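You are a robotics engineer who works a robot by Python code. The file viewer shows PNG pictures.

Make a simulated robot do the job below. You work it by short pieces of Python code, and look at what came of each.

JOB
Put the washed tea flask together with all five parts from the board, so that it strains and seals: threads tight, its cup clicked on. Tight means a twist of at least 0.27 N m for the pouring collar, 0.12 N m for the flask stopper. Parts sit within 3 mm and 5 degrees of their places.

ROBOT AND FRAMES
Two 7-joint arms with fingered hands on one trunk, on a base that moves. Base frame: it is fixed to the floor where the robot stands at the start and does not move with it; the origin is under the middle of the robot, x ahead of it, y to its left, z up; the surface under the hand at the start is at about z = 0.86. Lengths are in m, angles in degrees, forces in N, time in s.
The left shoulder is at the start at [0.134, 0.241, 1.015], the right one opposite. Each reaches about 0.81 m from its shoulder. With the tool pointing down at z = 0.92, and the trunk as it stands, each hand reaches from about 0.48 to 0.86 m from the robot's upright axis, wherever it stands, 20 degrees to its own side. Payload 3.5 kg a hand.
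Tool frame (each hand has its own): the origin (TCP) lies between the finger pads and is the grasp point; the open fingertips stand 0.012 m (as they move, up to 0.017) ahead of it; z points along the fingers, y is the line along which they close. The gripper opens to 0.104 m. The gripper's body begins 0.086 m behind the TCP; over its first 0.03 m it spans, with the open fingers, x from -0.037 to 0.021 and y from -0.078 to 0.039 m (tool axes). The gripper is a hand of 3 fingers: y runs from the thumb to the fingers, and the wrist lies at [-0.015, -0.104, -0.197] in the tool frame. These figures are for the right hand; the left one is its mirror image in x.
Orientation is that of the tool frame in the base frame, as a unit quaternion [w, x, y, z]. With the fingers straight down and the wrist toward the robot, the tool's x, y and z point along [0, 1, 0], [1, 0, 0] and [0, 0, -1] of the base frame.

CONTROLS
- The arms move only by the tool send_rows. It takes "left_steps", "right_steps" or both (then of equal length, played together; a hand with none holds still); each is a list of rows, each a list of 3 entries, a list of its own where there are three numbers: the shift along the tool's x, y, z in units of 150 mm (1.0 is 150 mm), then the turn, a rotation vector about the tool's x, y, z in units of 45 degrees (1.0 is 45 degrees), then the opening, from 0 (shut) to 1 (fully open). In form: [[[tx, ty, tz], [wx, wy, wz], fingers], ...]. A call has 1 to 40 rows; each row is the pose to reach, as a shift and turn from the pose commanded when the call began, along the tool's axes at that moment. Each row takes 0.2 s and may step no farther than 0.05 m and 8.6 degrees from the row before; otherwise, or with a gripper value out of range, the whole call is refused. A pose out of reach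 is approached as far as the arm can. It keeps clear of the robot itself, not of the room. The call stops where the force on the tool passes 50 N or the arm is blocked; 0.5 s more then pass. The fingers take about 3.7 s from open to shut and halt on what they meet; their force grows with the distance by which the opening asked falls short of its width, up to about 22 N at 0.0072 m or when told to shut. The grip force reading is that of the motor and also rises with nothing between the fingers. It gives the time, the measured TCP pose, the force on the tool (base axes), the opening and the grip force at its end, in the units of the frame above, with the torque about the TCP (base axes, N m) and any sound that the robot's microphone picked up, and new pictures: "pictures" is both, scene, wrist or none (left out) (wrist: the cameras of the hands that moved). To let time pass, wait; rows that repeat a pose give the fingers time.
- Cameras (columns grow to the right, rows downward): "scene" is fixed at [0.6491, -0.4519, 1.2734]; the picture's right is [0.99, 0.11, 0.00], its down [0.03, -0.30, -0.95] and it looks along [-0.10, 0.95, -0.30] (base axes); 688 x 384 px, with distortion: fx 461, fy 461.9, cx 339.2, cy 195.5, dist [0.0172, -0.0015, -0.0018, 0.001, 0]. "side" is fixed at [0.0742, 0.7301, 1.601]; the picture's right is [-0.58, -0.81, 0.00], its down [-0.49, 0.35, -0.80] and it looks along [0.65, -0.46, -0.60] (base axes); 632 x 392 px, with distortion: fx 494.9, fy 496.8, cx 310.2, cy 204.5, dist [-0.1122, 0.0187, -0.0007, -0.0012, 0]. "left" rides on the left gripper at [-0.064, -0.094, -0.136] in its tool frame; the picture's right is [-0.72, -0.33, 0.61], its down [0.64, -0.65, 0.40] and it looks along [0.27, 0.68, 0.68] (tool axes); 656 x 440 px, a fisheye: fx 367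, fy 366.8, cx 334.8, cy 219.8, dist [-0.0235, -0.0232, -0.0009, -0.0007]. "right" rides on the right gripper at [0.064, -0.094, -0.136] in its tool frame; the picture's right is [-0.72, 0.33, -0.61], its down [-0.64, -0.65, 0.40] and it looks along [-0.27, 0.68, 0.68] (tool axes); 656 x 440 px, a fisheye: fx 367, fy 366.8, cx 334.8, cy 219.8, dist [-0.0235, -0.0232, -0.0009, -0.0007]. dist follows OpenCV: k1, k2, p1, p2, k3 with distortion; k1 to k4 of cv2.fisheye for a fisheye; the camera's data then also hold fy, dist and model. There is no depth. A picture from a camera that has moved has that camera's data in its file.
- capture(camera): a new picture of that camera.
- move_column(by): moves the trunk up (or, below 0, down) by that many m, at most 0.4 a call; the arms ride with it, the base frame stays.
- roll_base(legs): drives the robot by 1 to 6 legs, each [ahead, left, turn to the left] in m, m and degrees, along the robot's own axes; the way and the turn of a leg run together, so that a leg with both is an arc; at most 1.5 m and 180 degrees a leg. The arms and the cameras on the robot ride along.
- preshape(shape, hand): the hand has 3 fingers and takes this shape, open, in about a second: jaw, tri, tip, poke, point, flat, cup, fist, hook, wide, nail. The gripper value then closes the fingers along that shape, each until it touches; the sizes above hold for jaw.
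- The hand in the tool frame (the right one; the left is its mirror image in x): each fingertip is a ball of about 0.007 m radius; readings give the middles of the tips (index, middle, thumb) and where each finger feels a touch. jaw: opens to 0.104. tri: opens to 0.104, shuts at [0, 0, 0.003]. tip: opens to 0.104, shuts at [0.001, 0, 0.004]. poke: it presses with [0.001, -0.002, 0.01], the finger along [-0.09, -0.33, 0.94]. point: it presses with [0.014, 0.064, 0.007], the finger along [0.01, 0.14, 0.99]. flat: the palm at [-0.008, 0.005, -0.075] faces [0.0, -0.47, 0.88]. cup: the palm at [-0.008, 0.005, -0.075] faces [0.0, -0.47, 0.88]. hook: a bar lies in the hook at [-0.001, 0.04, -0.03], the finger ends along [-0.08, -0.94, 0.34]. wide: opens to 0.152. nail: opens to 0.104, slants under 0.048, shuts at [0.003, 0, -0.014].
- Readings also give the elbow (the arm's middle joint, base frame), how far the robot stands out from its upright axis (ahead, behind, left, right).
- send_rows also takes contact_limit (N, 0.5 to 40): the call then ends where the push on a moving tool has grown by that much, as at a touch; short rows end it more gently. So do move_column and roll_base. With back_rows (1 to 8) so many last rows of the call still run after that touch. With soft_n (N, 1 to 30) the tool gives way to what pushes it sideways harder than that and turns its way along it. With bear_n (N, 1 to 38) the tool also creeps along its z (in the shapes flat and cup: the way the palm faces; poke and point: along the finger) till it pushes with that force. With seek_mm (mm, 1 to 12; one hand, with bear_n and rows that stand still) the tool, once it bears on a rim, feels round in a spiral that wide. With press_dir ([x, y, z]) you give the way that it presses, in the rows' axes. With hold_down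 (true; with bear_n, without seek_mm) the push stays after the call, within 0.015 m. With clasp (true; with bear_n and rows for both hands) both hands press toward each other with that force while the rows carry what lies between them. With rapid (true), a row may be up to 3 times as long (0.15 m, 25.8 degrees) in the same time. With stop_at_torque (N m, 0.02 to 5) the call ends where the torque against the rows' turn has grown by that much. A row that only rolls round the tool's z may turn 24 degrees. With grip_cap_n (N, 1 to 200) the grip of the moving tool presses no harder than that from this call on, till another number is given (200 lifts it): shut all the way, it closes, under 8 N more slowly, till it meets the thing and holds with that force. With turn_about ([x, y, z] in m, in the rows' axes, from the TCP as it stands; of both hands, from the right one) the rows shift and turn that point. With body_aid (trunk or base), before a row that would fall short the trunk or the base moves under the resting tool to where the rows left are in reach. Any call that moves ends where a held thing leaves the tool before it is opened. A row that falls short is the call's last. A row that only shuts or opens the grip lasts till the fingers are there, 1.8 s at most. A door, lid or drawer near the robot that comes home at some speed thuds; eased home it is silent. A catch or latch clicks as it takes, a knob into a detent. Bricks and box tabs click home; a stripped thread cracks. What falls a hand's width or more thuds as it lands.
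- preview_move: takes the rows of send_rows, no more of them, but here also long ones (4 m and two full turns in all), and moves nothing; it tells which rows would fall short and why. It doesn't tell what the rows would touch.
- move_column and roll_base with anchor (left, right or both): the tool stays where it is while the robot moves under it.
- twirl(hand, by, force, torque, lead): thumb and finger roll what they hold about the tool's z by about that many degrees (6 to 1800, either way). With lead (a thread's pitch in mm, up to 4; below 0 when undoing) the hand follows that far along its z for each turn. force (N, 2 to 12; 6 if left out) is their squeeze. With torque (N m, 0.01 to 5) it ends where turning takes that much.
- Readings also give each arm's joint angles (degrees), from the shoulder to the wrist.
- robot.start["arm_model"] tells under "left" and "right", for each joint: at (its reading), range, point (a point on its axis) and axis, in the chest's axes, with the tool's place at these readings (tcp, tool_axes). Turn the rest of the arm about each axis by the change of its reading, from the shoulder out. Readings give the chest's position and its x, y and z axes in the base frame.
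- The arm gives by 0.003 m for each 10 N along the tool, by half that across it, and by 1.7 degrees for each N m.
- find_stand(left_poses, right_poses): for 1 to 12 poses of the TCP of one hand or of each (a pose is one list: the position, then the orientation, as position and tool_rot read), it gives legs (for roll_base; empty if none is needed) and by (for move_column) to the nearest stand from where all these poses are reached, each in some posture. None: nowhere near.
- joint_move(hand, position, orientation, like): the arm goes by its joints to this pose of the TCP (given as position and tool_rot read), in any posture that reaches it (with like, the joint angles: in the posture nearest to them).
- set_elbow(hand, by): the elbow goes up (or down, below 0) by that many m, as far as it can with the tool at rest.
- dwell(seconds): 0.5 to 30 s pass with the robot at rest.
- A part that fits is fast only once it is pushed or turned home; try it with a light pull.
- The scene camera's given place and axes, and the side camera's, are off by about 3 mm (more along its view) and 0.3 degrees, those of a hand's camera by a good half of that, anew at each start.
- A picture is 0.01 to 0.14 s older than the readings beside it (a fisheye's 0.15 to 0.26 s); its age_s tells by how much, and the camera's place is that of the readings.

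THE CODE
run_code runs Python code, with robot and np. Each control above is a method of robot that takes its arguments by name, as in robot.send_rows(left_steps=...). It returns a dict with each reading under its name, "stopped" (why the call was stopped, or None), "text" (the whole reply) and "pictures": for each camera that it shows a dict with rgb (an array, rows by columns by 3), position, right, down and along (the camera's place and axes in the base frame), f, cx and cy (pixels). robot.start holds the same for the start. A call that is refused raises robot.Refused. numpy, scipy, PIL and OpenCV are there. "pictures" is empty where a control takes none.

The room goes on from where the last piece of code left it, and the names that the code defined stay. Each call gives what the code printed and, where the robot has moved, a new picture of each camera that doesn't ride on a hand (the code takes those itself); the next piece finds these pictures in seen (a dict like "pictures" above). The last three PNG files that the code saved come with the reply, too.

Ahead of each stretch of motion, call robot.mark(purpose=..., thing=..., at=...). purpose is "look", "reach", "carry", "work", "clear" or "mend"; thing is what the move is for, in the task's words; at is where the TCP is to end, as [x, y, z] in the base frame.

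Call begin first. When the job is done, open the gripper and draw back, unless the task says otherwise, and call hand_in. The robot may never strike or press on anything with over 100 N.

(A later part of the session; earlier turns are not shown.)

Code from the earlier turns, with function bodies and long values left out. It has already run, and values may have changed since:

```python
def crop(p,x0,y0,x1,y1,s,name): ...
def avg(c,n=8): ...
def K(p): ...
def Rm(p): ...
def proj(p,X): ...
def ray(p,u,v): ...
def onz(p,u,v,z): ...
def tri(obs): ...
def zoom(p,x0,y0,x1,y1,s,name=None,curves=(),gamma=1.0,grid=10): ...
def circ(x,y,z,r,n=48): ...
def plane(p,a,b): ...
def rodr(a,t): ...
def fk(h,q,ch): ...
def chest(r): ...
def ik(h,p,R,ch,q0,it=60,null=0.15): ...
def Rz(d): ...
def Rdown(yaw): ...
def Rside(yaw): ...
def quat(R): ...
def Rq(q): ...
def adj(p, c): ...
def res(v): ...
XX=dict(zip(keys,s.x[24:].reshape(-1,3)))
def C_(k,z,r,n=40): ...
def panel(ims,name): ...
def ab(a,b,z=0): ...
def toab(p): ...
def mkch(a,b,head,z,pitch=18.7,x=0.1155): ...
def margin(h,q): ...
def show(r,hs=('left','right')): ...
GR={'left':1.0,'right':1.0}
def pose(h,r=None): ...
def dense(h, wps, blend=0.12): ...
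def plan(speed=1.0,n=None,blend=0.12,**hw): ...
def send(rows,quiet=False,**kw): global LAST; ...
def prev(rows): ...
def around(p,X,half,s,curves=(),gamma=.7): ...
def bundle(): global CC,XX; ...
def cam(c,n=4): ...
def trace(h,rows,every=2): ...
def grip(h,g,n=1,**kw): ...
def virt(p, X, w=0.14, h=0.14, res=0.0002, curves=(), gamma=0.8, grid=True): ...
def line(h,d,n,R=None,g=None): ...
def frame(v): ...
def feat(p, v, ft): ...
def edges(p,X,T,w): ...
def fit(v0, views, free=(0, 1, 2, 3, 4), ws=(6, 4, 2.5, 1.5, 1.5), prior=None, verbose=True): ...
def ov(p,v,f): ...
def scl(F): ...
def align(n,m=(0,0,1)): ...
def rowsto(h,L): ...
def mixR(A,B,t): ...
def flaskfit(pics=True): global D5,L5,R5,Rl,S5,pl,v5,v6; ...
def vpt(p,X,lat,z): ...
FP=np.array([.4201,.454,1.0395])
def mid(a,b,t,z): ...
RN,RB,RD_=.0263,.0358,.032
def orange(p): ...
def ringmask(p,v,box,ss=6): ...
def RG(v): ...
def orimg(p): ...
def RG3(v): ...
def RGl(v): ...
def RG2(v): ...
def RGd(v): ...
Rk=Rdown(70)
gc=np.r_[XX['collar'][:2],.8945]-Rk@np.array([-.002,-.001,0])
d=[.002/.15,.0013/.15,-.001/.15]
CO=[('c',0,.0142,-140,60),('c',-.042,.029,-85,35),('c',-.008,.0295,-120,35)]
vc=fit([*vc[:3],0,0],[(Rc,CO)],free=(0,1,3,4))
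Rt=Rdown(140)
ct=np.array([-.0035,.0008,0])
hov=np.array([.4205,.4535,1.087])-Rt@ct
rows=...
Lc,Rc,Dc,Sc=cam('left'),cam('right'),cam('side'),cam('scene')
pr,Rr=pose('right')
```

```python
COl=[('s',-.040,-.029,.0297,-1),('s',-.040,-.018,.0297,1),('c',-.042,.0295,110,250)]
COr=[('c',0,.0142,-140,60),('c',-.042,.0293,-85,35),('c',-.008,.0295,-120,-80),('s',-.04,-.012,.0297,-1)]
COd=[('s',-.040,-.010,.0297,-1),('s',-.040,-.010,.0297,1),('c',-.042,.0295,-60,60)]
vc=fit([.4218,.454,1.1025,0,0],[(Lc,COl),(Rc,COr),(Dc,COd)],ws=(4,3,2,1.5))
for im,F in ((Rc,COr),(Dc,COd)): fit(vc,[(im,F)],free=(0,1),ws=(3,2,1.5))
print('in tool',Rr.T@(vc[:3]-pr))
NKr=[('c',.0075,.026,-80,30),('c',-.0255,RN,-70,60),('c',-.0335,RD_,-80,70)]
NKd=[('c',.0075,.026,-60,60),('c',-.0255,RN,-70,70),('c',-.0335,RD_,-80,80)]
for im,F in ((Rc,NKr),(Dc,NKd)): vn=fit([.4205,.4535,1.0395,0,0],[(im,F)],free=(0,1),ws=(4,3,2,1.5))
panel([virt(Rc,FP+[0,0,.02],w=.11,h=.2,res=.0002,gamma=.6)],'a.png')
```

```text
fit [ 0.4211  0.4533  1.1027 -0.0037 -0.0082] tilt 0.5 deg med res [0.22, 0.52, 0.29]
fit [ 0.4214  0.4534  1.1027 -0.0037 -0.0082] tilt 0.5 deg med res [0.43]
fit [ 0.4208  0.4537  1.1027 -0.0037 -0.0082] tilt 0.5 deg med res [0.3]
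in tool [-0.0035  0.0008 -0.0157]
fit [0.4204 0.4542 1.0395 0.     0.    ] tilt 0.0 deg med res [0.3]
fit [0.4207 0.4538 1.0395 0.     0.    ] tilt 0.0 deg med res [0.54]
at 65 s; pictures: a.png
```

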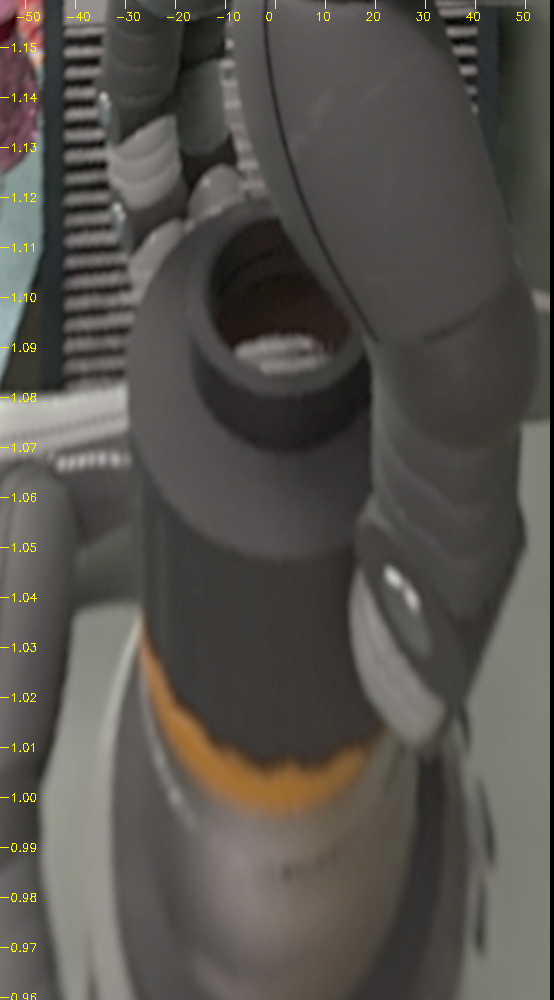

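```python
t=pr+[-.0012,-.0005,0]
r=send(rowsto('right',[(t-[0,0,d],None,0) for d in [.002,.005,.008,.011,.015,.019,.023,.027,.03,.032,.034,.036,.038,.04]]),contact_limit=4)
def look(z=.005,h=.11):
    global Lc,Rc,pr,Rr
    Lc,Rc=cam('left'),cam('right');pr,Rr=pose('right')
    panel([virt(Lc,FP+[0,0,z],w=.11,h=h,res=.00014,gamma=.6),zoom(Rc,200,190,420,410,3,gamma=.6,grid=20)],'a.png')
    print('yaw %.1f'%np.degrees(np.arctan2(Rr[1,1],Rr[0,1])),'tool z',Rr[:,2])
look()
```

```text
t 68.0 stopped: stopped in row 12 (right hand): the force on the tool changed by as much as was asked; the commanded pose now lies on the row's line, as far along as the tool got
  left [0.4286, 0.4477, 0.9696] F [0.4, 0.6, -0.8] T [0.05, -0.01, -0.01] gap 0.0582 grip 21.5
     q [-12.2, 4.9, -12.6, 123.3, 37.8, -20.4, 52.0] elbow ab [0.0857 0.4281 0.9278] tips [[-0.0062, 0.0359, 0.0047], [0.0101, 0.0362, 0.0036], [-0.0003, -0.0393, 0.0024]]
  right [0.4161, 0.4501, 1.0551] F [-0.3, 0.4, 1.0] T [0.01, 0.0, 0.05] gap 0.049 grip 22.2
     q [88.8, 8.0, -72.4, 78.0, 105.7, -78.8, -47.1] elbow ab [ 0.5048 -0.0497  1.1881] tips [[0.0054, 0.0333, 0.0039], [-0.0123, 0.0345, 0.004], [-0.0006, -0.0347, 0.0032]]
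  + left_touch [[-0.0062, 0.0316, 0.003], [0.0109, 0.0329, 0.0034], [0.0, -0.0348, 0.0008]]
  + right_touch [[0.0049, 0.0288, 0.0043], [-0.0112, 0.0304, 0.0035], [-0.0028, -0.0291, 0.0038]]
  + right joints allow a turn about the tool's z of [190.0, -60.0]
  + stopped in row 12 (right hand) the force on the tool changed by as much as was asked; the commanded pose now lies on the row's line, as far along as the tool got
yaw 140.2 tool z [ 0.0028  0.0035 -1.    ]
at 68 s; pictures: scene, side, a.png
```

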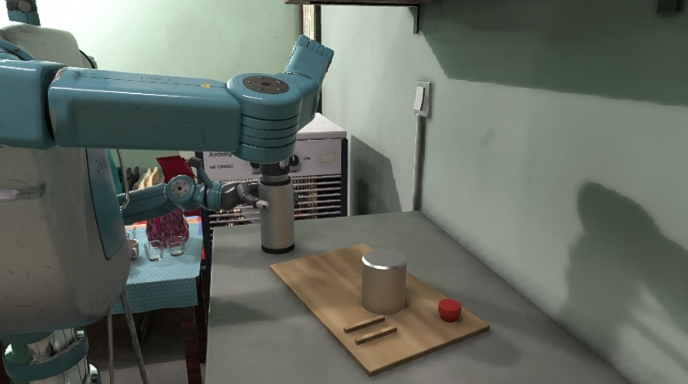

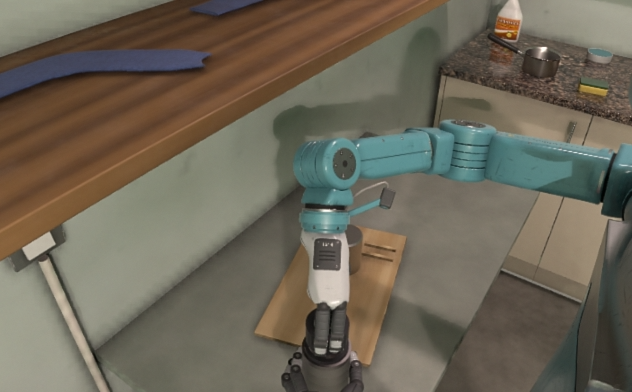

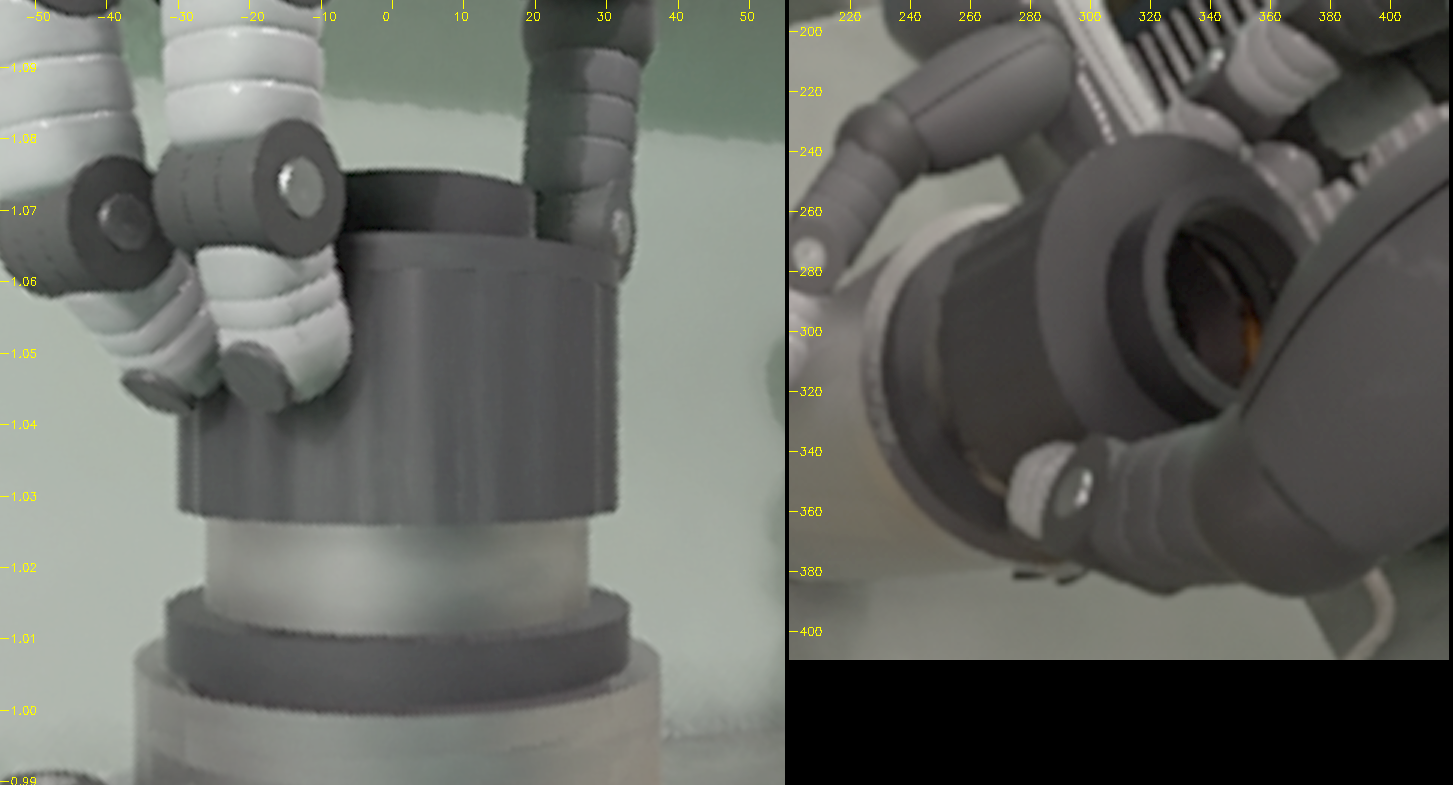

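```python
def turnrows(deg,step=10,g=None,dz=0):
    n=int(np.ceil(abs(deg)/step))+1;w=np.r_[.5,np.ones(n-2),.5];a=np.cumsum(w)/w.sum()
    return {'right_steps':[[[0,0,float(dz*x/.15)],[0,0,float(deg*x/45)],float(GR['right'] if g is None else g)] for x in a]}
ca=[-.0046,0.0,0.0]
rows=turnrows(150,10);trace('right',rows,3);prev(rows)
robot.mark(purpose='work',thing='pouring collar',at=[.4203,.4535,1.053])
r=send(rows,turn_about=ca,bear_n=4,stop_at_torque=0.2);look()
```

```text
0 [0.543  0.2844 1.0551] [ 89.   9. -73.  81. 103. -76. -41.] 0.000 el [ 0.5031 -0.0576  1.1876] wr [0.6009 0.1964 1.2524]
3 [0.543  0.2844 1.0551] [ 91.  16. -77.  98.  85. -65.   1.] 0.000 el [ 0.5027 -0.0915  1.1967] wr [0.5492 0.1788 1.2522]
6 [0.543  0.2844 1.0551] [ 94.  15. -81. 108.  65. -71.  45.] 0.000 el [ 0.5039 -0.0875  1.2118] wr [0.4956 0.1894 1.252 ]
9 [0.543  0.2844 1.0551] [ 97.   8. -84. 109.  55. -89.  79.] 0.000 el [ 0.5045 -0.0487  1.2246] wr [0.4546 0.2253 1.2519]
12 [0.543  0.2844 1.0551] [  99.   -2.  -86.  101.   58. -106.  107.] 0.000 el [0.4969 0.0041 1.2359] wr [0.437  0.277  1.2519]
15 [0.543  0.2844 1.0551] [ 102.  -10.  -89.   88.   66. -115.  127.] 0.000 el [0.4836 0.0451 1.2468] wr [0.4438 0.3221 1.2521]
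16 rows; every row is in reach
right fingertips at the last pose, as now bent (base frame): [[0.451, 0.45, 1.051], [0.45, 0.431, 1.051], [0.384, 0.454, 1.052]]
t 71.7 stopped: None
  left [0.429, 0.4472, 0.9697] F [0.8, -1.9, -0.9] T [0.0, -0.03, -0.04] gap 0.058 grip 21.7
     q [-12.0, 4.9, -12.6, 123.2, 37.8, -20.5, 52.0] elbow ab [0.0835 0.4292 0.928 ] tips [[-0.0062, 0.0359, 0.0047], [0.0101, 0.0362, 0.0036], [-0.0003, -0.0393, 0.0024]]
  right [0.421, 0.4578, 1.0533] F [-2.0, 0.3, 3.4] T [0.02, 0.06, 0.05] gap 0.049 grip 21.9
     q [98.6, -10.9, -86.2, 86.0, 61.5, -116.3, 123.8] elbow ab [0.4837 0.0499 1.2311] tips [[0.0054, 0.0333, 0.0039], [-0.0119, 0.0338, 0.0042], [-0.0001, -0.0332, 0.0038]]
  + left_touch [[-0.0066, 0.0324, 0.0038], [0.0102, 0.0336, 0.0025], [0.0001, -0.0352, 0.0008]]
  + right_touch [[0.005, 0.0288, 0.0046], [-0.0113, 0.0295, 0.004], [-0.0009, -0.0292, 0.0032]]
  + right joints allow a turn about the tool's z of [40.0, -200.0]
yaw -9.7 tool z [-0.0006  0.01   -0.9999]
at 72 s; pictures: scene, side, a.png
```

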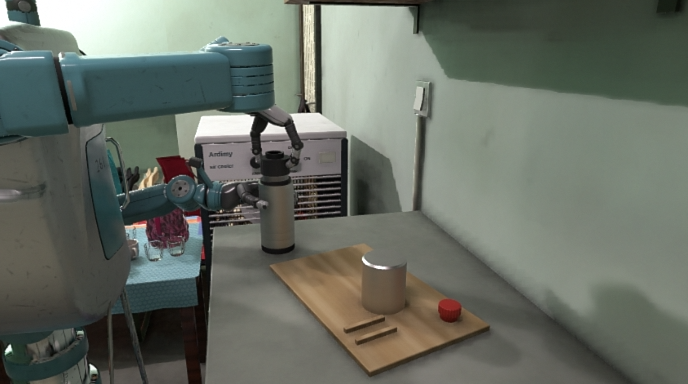

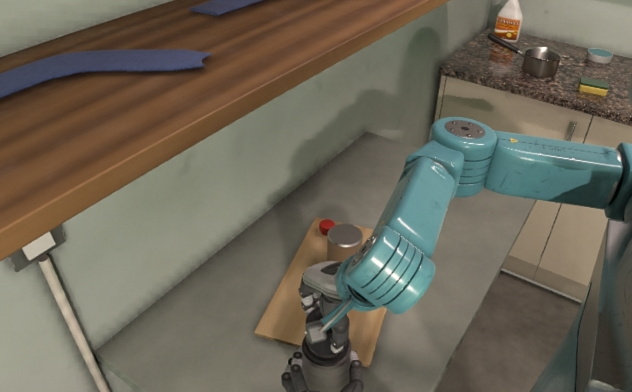

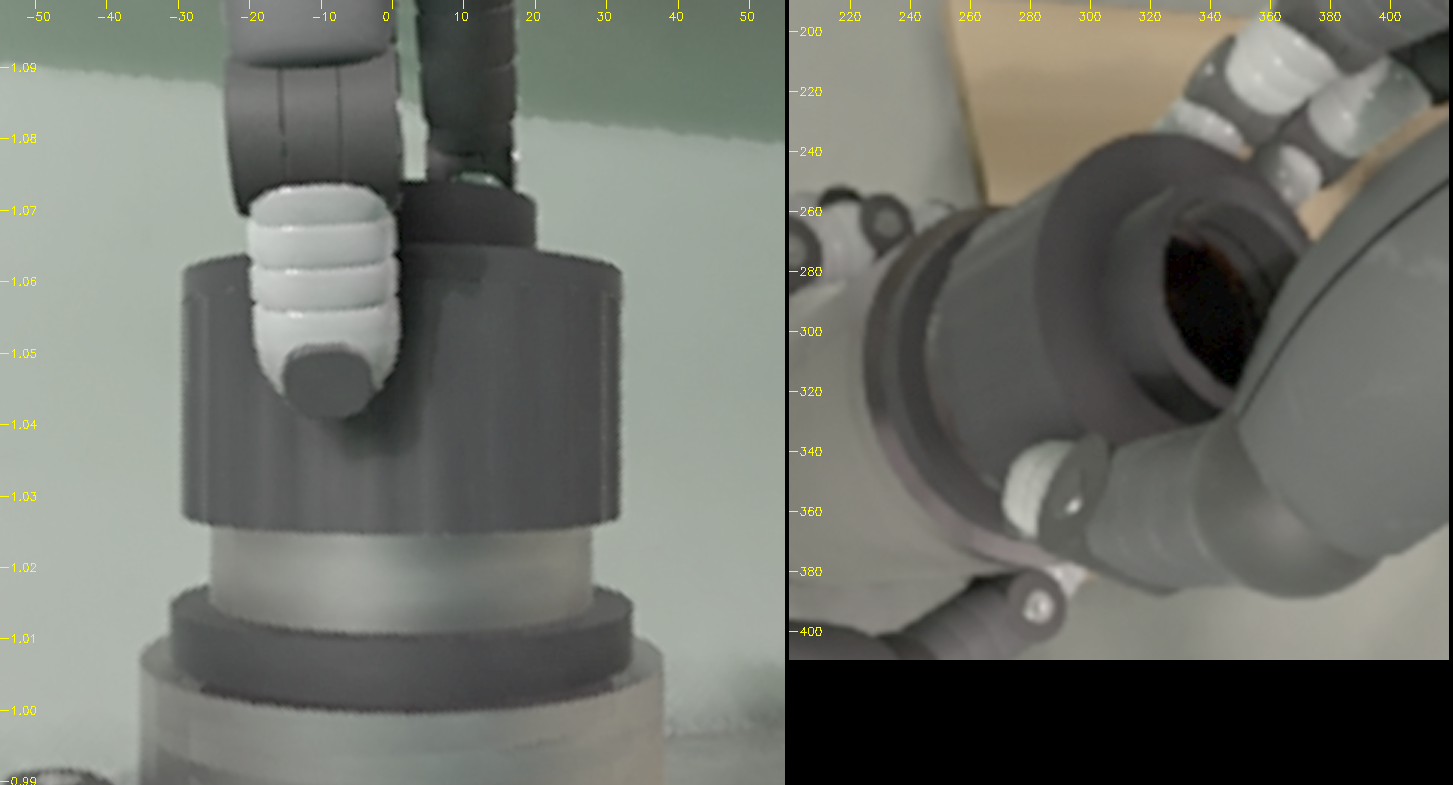

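```python
AX=np.array([.4204,.4535,0])
def yawof(R): return np.degrees(np.arctan2(R[1,1],R[0,1]))
def rewind(yaw,z,gopen,ct,step=15):
    p0,R0=pose('right');y0=yawof(R0);deg=yaw-y0;n=int(np.ceil(abs(deg)/step))+1;w=np.r_[.5,np.ones(n-2),.5];a=np.cumsum(w)/w.sum()
    c0=R0.T@(np.r_[AX[:2],p0[2]]-p0);rows=[[[0,0,0],[0,0,0],gopen]]
    for x in a:
        R=R0@Rz(-deg*x);p=np.r_[AX[:2],p0[2]+(z-p0[2])*x]-R@(c0+(np.array(ct)-c0)*x)
        rows.append([(R0.T@(p-p0)/.15).tolist(),[0,0,float(-deg*x/45)],gopen])
    return {'right_steps':rows}
rows=rewind(150,1.0535,.66,[-.003,0,0]);prev(rows)
r=send(rows);look()
vc=fit([*AX[:2],1.069,0,0],[(Rc,COr)],free=(0,1));print(Rr.T@(vc[:3]-pr),Rr.T@(AX-pr))
```

```text
13 rows; every row is in reach
right fingertips at the last pose, as now bent (base frame): [[0.388, 0.462, 1.048], [0.396, 0.478, 1.048], [0.449, 0.433, 1.049]]
t 76.5 stopped: None
  left [0.4287, 0.4475, 0.9698] F [1.4, 0.5, 0.3] T [0.08, -0.11, -0.03] gap 0.0574 grip 22.5
     q [-12.1, 5.0, -12.7, 123.1, 37.9, -20.1, 51.8] elbow ab [0.0847 0.4296 0.9266] tips [[-0.0061, 0.0359, 0.0039], [0.0108, 0.0367, 0.0044], [-0.0003, -0.0393, 0.0024]]
  right [0.4184, 0.4496, 1.0529] F [-0.4, -0.2, -0.4] T [0.01, -0.02, -0.01] gap 0.0698 grip 0.0
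     q [93.0, 5.7, -78.7, 71.1, 115.2, -80.1, -60.8] elbow ab [ 0.5054 -0.0378  1.2095] tips [[0.0063, 0.041, 0.004], [-0.0108, 0.0423, 0.0035], [-0.0009, -0.0424, 0.0035]]
  + left_touch [[-0.0065, 0.0314, 0.0038], [0.011, 0.0327, 0.0014], [-0.0004, -0.0351, 0.0009]]
  + right joints allow a turn about the tool's z of [200.0, -50.0]
yaw 150.0 tool z [-0.0023  0.0079 -1.    ]
fit [0.4191 0.4564 1.069  0.     0.    ] tilt 0.0 deg med res [0.45]
[-0.0063  0.0028 -0.016 ] [ 0.0017 -0.006   1.0529]
at 76 s; pictures: scene, side, a.png
```

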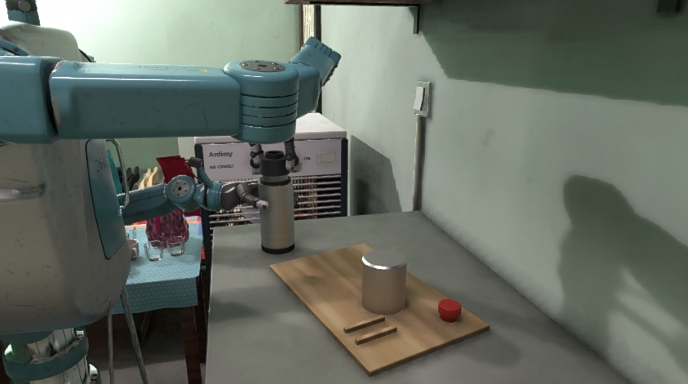

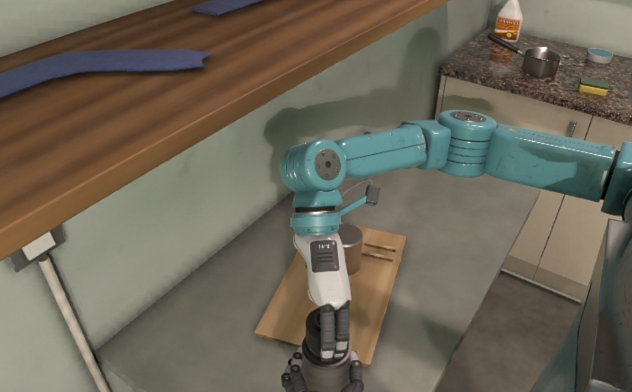

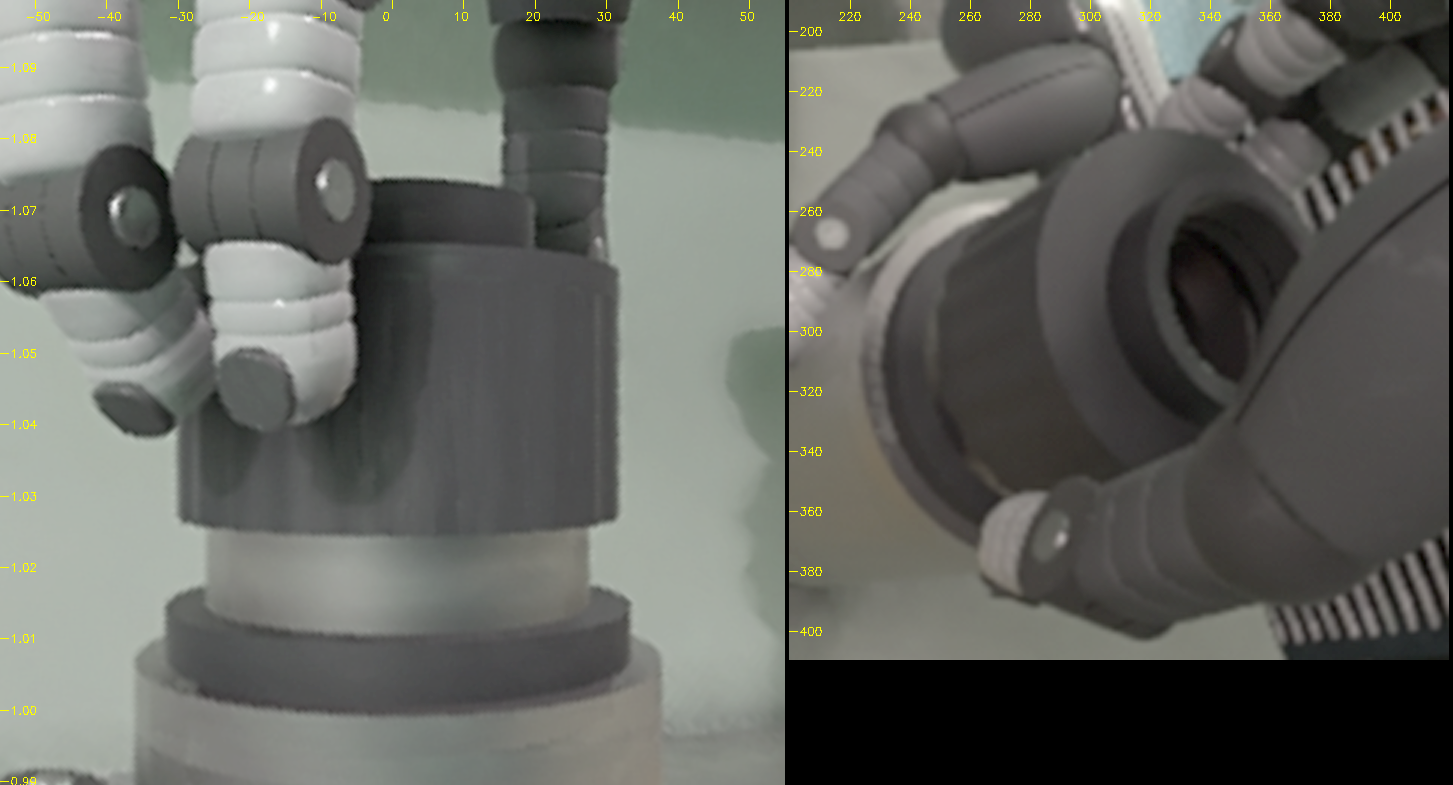

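```python
r=grip('right',0.0)
ca=[-.0044,0.0,0.0]
r=send(turnrows(155,8),turn_about=ca,bear_n=3,stop_at_torque=0.2);look()
```

```text
t 78.0 stopped: None
  left [0.4289, 0.4475, 0.9698] F [2.2, 0.1, 0.5] T [0.12, -0.05, 0.01] gap 0.0574 grip 22.3
     q [-12.1, 5.0, -12.7, 123.1, 37.8, -20.2, 51.8] elbow ab [0.0847 0.4296 0.9266] tips [[-0.0061, 0.0359, 0.0039], [0.0108, 0.0367, 0.0044], [-0.0003, -0.0393, 0.0024]]
  right [0.4182, 0.4498, 1.0528] F [-0.5, 0.5, 0.0] T [0.05, -0.04, 0.0] gap 0.0506 grip 22.4
     q [93.0, 5.7, -78.7, 71.3, 115.1, -80.0, -60.6] elbow ab [ 0.5054 -0.0378  1.2095] tips [[0.0059, 0.0335, 0.0044], [-0.011, 0.0339, 0.0033], [-0.0006, -0.0342, 0.0032]]
  + left_mean force [0.81, -0.2, 0.49]
  + left_touch [[-0.006, 0.032, 0.0025], [0.0111, 0.0337, 0.0019], [-0.0001, -0.035, 0.0007]]
  + right_mean force [-0.51, 0.26, -0.03]
  + right_touch [[0.0048, 0.029, 0.0042], [-0.0108, 0.0286, 0.0035], [-0.0013, -0.0303, 0.0029]]
  + right joints allow a turn about the tool's z of [200.0, -50.0]
t 82.6 stopped: None
  left [0.4288, 0.4475, 0.9698] F [1.5, 0.6, 0.0] T [0.07, 0.01, -0.05] gap 0.0577 grip 21.7
     q [-12.1, 4.9, -12.6, 123.2, 37.8, -20.5, 52.0] elbow ab [0.0877 0.4279 0.9266] tips [[-0.0061, 0.0359, 0.0039], [0.0108, 0.0366, 0.0032], [-0.0003, -0.0393, 0.0024]]
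  right [0.4215, 0.4586, 1.0518] F [-2.0, 0.0, 2.6] T [-0.05, 0.02, 0.02] gap 0.0495 grip 22.4
     q [101.0, -9.3, -89.1, 88.6, 63.5, -111.7, 121.9] elbow ab [0.4867 0.0387 1.2439] tips [[0.0055, 0.0318, 0.0034], [-0.0105, 0.0322, 0.004], [0.0004, -0.0354, 0.0031]]
  + left_touch [[-0.0066, 0.032, 0.0033], [0.0107, 0.0329, 0.0018], [-0.0003, -0.0349, 0.0002]]
  + right_touch [[0.0046, 0.0276, 0.0037], [-0.0113, 0.0293, 0.0036], [-0.0008, -0.0306, 0.0035]]
  + right joints allow a turn about the tool's z of [40.0, -200.0]
yaw -4.8 tool z [-0.0011  0.0071 -1.    ]
at 83 s; pictures: scene, side, a.png
```

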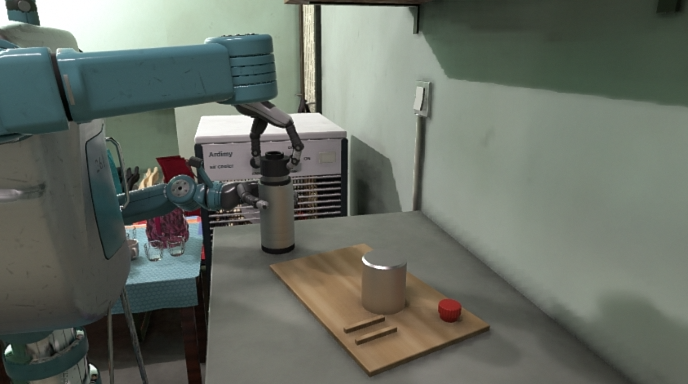

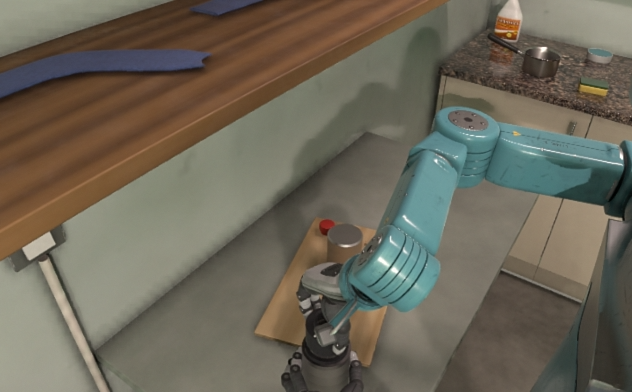

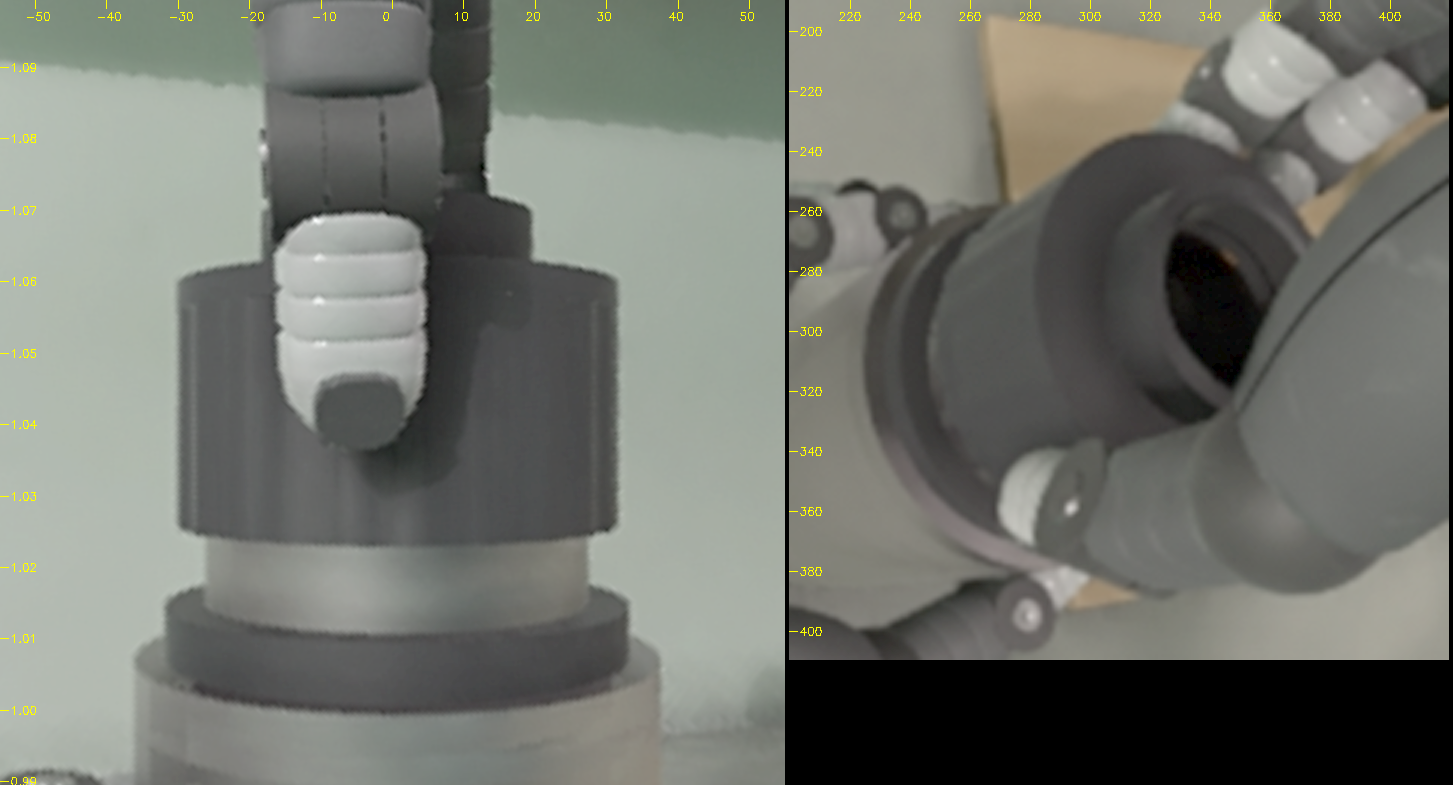

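```python
r=send(rewind(150,1.0522,.66,[-.002,0,0]),quiet=True)
r=grip('right',0.0,quiet=True)
pr,Rr=pose('right');ca=(Rr.T@(np.r_[AX[:2],pr[2]]-pr));ca[2]=0;print(ca)
r=send(turnrows(155,7),turn_about=ca.tolist(),bear_n=3,stop_at_torque=0.2);look()
```

```text
[-0.0035 -0.0001  0.    ]
t 93.0 stopped: None
  left [0.4286, 0.4477, 0.97] F [2.2, 0.1, 2.2] T [0.03, -0.04, -0.09] gap 0.0576 grip 22.0
     q [-12.1, 5.1, -12.6, 123.1, 37.9, -20.3, 51.9] elbow ab [0.0868 0.4297 0.9281] tips [[-0.0061, 0.0359, 0.0039], [0.0122, 0.037, 0.0024], [-0.0003, -0.0393, 0.0024]]
  right [0.422, 0.458, 1.0479] F [-1.3, -0.7, 2.5] T [-0.01, 0.03, 0.05] gap 0.0497 grip 22.5
     q [100.0, -9.2, -88.6, 88.8, 62.5, -112.3, 121.8] elbow ab [0.4853 0.0392 1.2404] tips [[0.0076, 0.0315, 0.0036], [-0.011, 0.0326, 0.0039], [-0.0014, -0.0362, 0.0029]]
  + left_touch [[-0.006, 0.0315, 0.0037], [0.0115, 0.033, 0.0019], [-0.0005, -0.0352, 0.0019]]
  + right_touch [[0.0064, 0.0282, 0.0038], [-0.0116, 0.0281, 0.0037], [-0.0011, -0.031, 0.0029]]
  + right joints allow a turn about the tool's z of [40.0, -200.0]
yaw -5.1 tool z [-0.0011  0.0071 -1.    ]
at 93 s; pictures: scene, side, a.png
```

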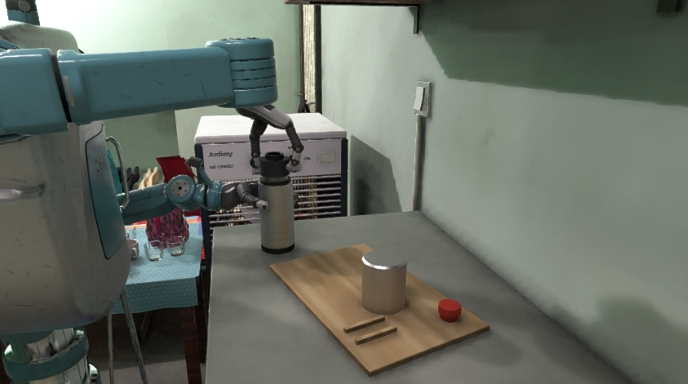

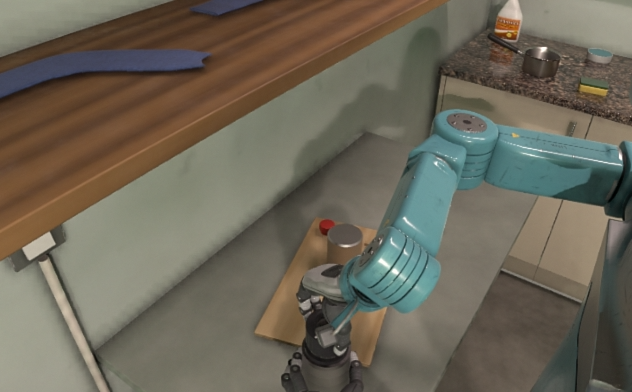

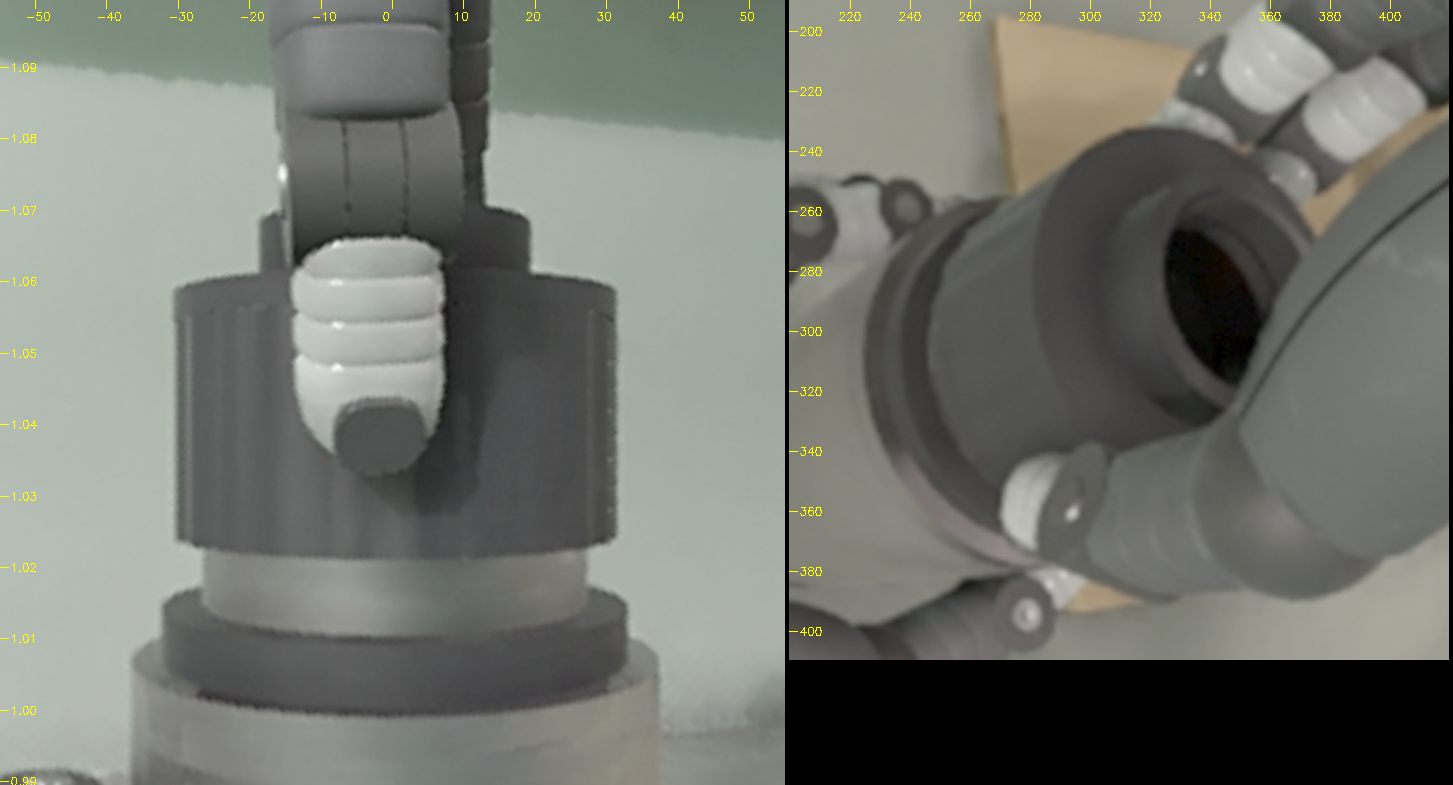

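```python
r=send(rewind(150,1.0495,.66,[-.002,0,0]),quiet=True)
r=grip('right',0.0,quiet=True)
pr,Rr=pose('right');ca=(Rr.T@(np.r_[AX[:2],pr[2]]-pr));ca[2]=0;print(ca)
r=send(turnrows(155,6),turn_about=ca.tolist(),bear_n=3,stop_at_torque=0.2);look()
```

```text
[-0.0021 -0.0018  0.    ]
t 104.2 stopped: None
  left [0.4294, 0.447, 0.9698] F [3.5, 0.2, -1.1] T [0.06, -0.02, -0.01] gap 0.058 grip 21.8
     q [-12.0, 4.9, -12.7, 123.1, 37.8, -20.4, 51.9] elbow ab [0.084  0.4303 0.9261] tips [[-0.0061, 0.0373, 0.0046], [0.0111, 0.0365, 0.0029], [-0.0003, -0.0393, 0.0024]]
  right [0.4233, 0.4554, 1.0476] F [-3.7, 0.8, 3.8] T [0.05, 0.11, 0.02] gap 0.0496 grip 22.1
     q [98.5, -9.0, -87.2, 88.9, 60.7, -113.9, 121.0] elbow ab [0.4871 0.039  1.2303] tips [[0.007, 0.0325, 0.0038], [-0.0102, 0.0334, 0.005], [0.0004, -0.0363, 0.0038]]
  + left_touch [[-0.0062, 0.0331, 0.0029], [0.0119, 0.0325, 0.0022], [0.0006, -0.0336, 0.0008]]
  + right_touch [[0.0049, 0.0276, 0.0035], [-0.0098, 0.0281, 0.0041], [0.0, -0.0305, 0.0027]]
  + right joints allow a turn about the tool's z of [40.0, -200.0]
yaw -5.4 tool z [-0.0027  0.003  -1.    ]
at 104 s; pictures: scene, side, a.png
```

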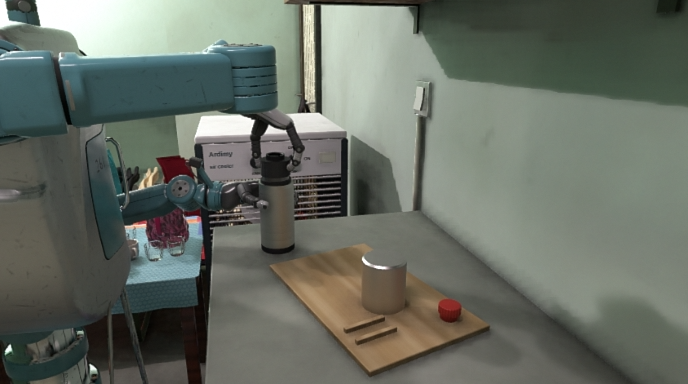

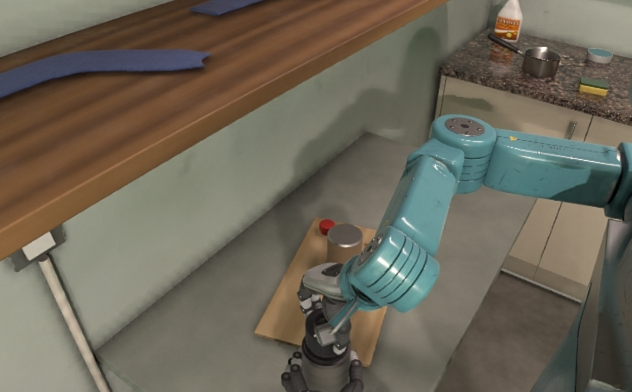

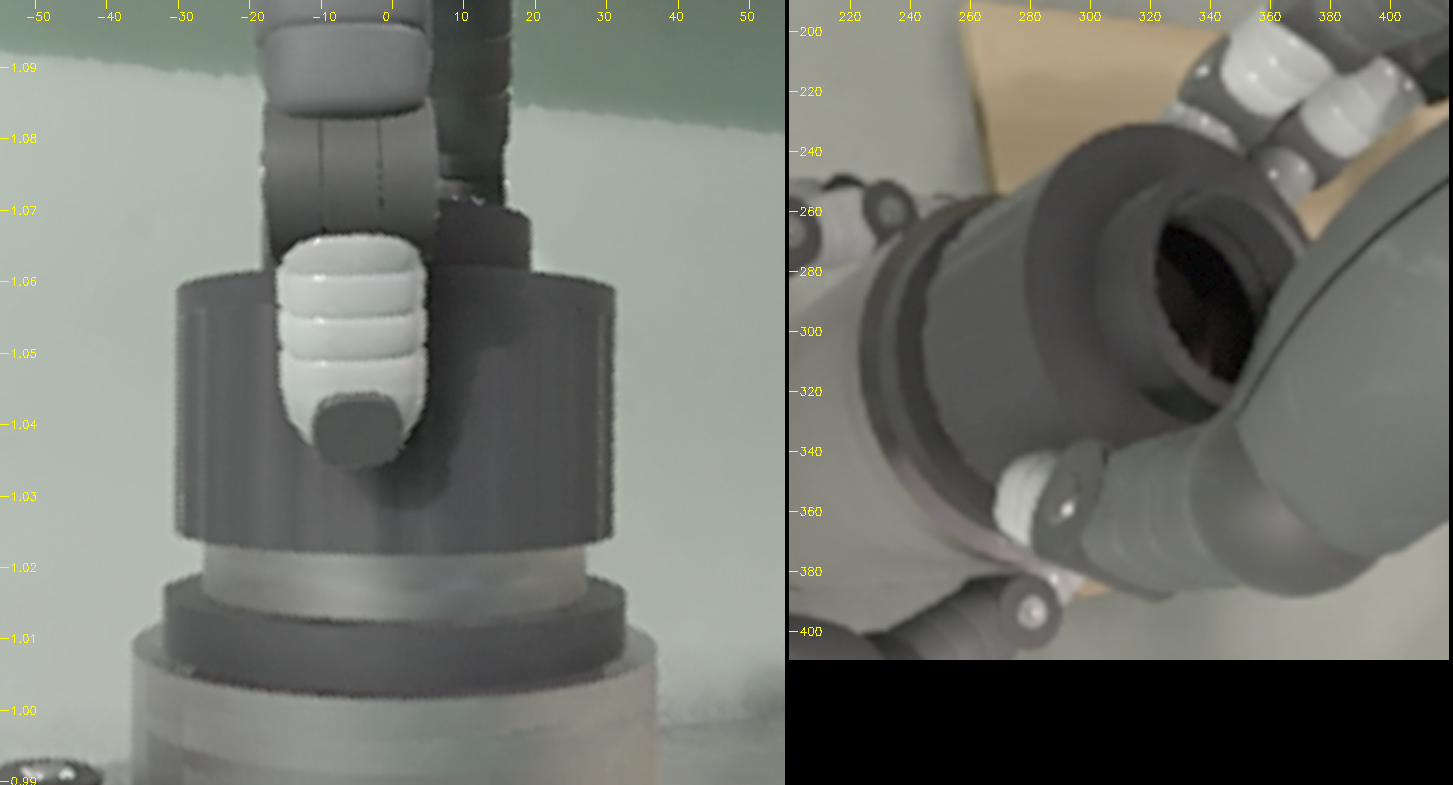

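```python
r=send(rewind(150,1.0485,.66,[-.002,0,0]),quiet=True)
r=grip('right',0.0)
pr,Rr=pose('right');ca=(Rr.T@(np.r_[AX[:2],pr[2]]-pr));ca[2]=0;print(ca)
ca=.5*ca+.5*np.array([-.0037,0,0])
r=send(turnrows(155,6),turn_about=ca.tolist(),bear_n=3,stop_at_torque=0.2);look()
```

```text
t 110.6 stopped: None
  left [0.4288, 0.4476, 0.9698] F [0.4, -0.1, 0.7] T [0.03, -0.06, 0.0] gap 0.0581 grip 22.0
     q [-12.1, 4.7, -12.5, 123.5, 37.7, -20.7, 52.0] elbow ab [0.0866 0.4308 0.9284] tips [[-0.0069, 0.0365, 0.0043], [0.0111, 0.0365, 0.0029], [-0.0003, -0.0393, 0.0024]]
  right [0.4189, 0.4503, 1.0486] F [-1.8, 1.2, 0.2] T [0.0, -0.02, 0.0] gap 0.0507 grip 21.6
     q [93.1, 5.4, -79.4, 70.7, 115.7, -79.9, -61.4] elbow ab [ 0.5052 -0.0348  1.205 ] tips [[0.0057, 0.0332, 0.0043], [-0.0122, 0.0344, 0.0042], [0.0003, -0.0341, 0.0026]]
  + left_mean force [0.59, -0.19, 0.26]
  + left_touch [[-0.0063, 0.032, 0.0026], [0.0105, 0.0325, 0.0022], [-0.0002, -0.0354, 0.0013]]
  + right_mean force [-0.4, 0.33, -0.06]
  + right_touch [[0.0049, 0.0289, 0.0038], [-0.01, 0.03, 0.0036], [0.0003, -0.0307, 0.0032]]
  + right joints allow a turn about the tool's z of [200.0, -50.0]
[-0.0035  0.0003  0.    ]
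t 116.2 stopped: stopped in row 25 (right hand): the torque grew by the amount asked; the commanded pose is now the measured one
  left [0.4286, 0.4471, 0.9696] F [0.6, 0.5, 0.1] T [0.01, 0.01, -0.21] gap 0.0599 grip 21.8
     q [-11.7, 5.8, -12.8, 123.3, 38.5, -20.6, 52.1] elbow ab [0.0885 0.4349 0.9236] tips [[-0.007, 0.0361, 0.0036], [0.0107, 0.0368, 0.0042], [-0.0003, -0.0393, 0.0024]]
  right [0.4205, 0.4585, 1.0458] F [-0.1, -0.1, 1.6] T [-0.01, -0.02, 0.32] gap 0.049 grip 22.3
     q [101.9, -4.2, -90.4, 96.7, 60.7, -103.4, 111.4] elbow ab [0.4962 0.0124 1.2508] tips [[0.0057, 0.0321, 0.0043], [-0.01, 0.0343, 0.004], [-0.003, -0.0345, 0.002]]
  + left_touch [[-0.0075, 0.0331, 0.0024], [0.0109, 0.0322, 0.003], [-0.0003, -0.0358, 0.0021]]
  + right_touch [[0.0034, 0.0281, 0.0045], [-0.0082, 0.0304, 0.0033], [-0.0021, -0.0312, 0.0036]]
  + right joints allow a turn about the tool's z of [60.0, -180.0]
  + stopped in row 25 (right hand) the torque grew by the amount asked; the commanded pose is now the measured one
yaw 10.9 tool z [ 0.0007  0.0072 -1.    ]
at 116 s; pictures: scene, side, a.png
```

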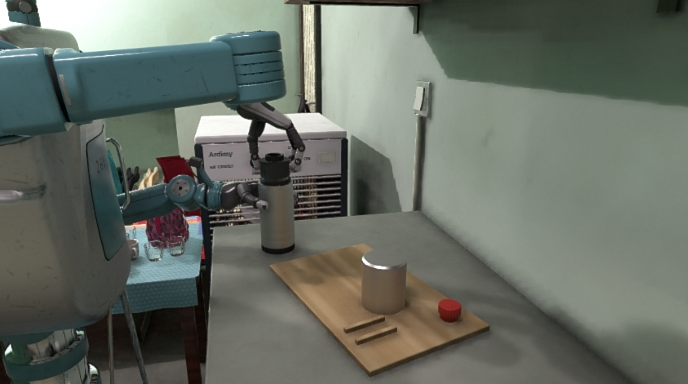

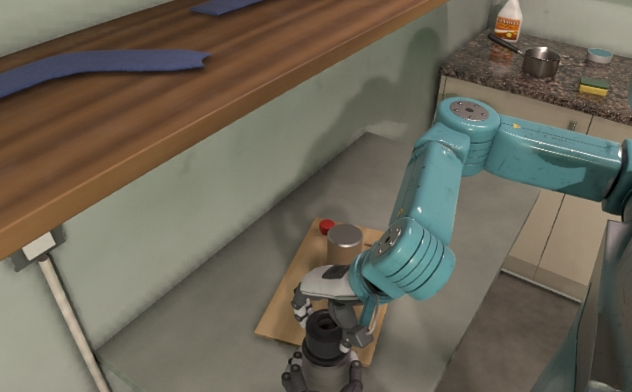

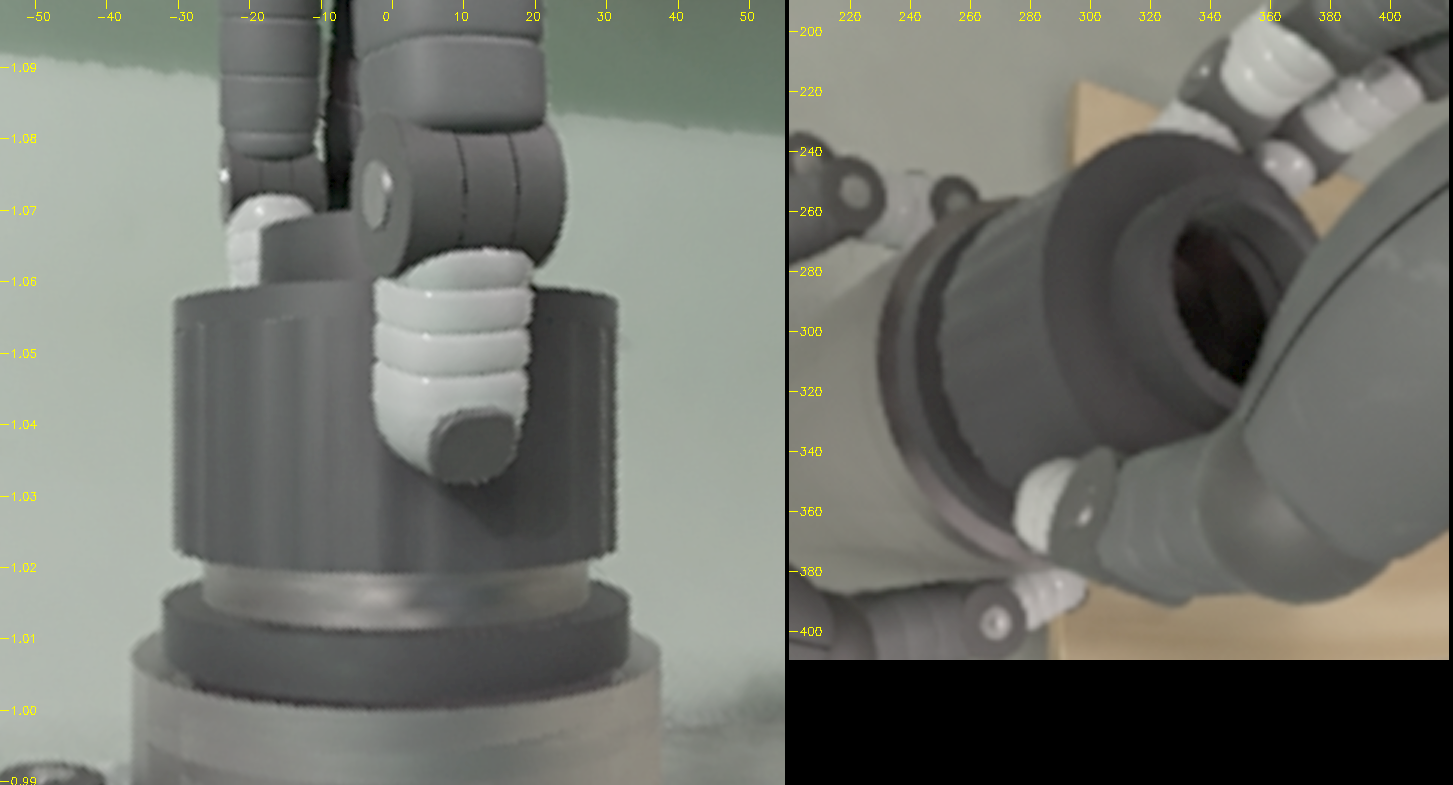

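```python
r=send({'right_steps':[[[0,0,0],[0,0,a/45],0.0] for a in (1,2,3,4,5,6,7,8)]},turn_about=[-.0045,0,0],stop_at_torque=0.11);look();print(r['text'][:200])
```

```text
t 118.1 stopped: None
  left [0.4303, 0.4463, 0.971] F [5.8, -2.6, 0.2] T [0.02, 0.02, -0.21] gap 0.0559 grip 22.1
     q [-11.5, 5.3, -12.9, 123.3, 38.2, -21.0, 52.1] elbow ab [0.0863 0.4278 0.9228] tips [[-0.0065, 0.0349, 0.0042], [0.0106, 0.0359, 0.0043], [-0.0012, -0.0363, 0.0032]]
  right [0.4201, 0.4594, 1.0455] F [-4.0, 1.9, 2.1] T [0.0, 0.02, 0.31] gap 0.0482 grip 22.2
     q [104.5, -7.0, -92.5, 92.8, 65.4, -104.7, 118.7] elbow ab [0.4884 0.0309 1.2582] tips [[0.0061, 0.0312, 0.0035], [-0.0097, 0.0323, 0.0039], [0.0013, -0.0363, 0.0033]]
  + left_touch [[-0.0061, 0.0339, -0.0033], [0.0112, 0.032, 0.0021], [0.0003, -0.0344, -0.0068]]
  + right_touch [[0.0033, 0.0279, 0.0039], [-0.0089, 0.0282, 0.0045], [0.0008, -0.0308, 0.0029]]
  + right joints allow a turn about the tool's z of [50.0, -190.0]
yaw 2.9 tool z [-0.0031  0.0112 -0.9999]
time: 118.1
left_position: [0.4303, 0.4463, 0.971]
left_tool_rot: [0.648, 0.242, 0.686, -0.226]
left_force: [5.8, -2.6, 0.2]
left_ft_torque: [0.02, 0.02, -0.21]
left_finger_gap: 0.0559
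left_finger_for
at 118 s; pictures: scene, side, a.png
```

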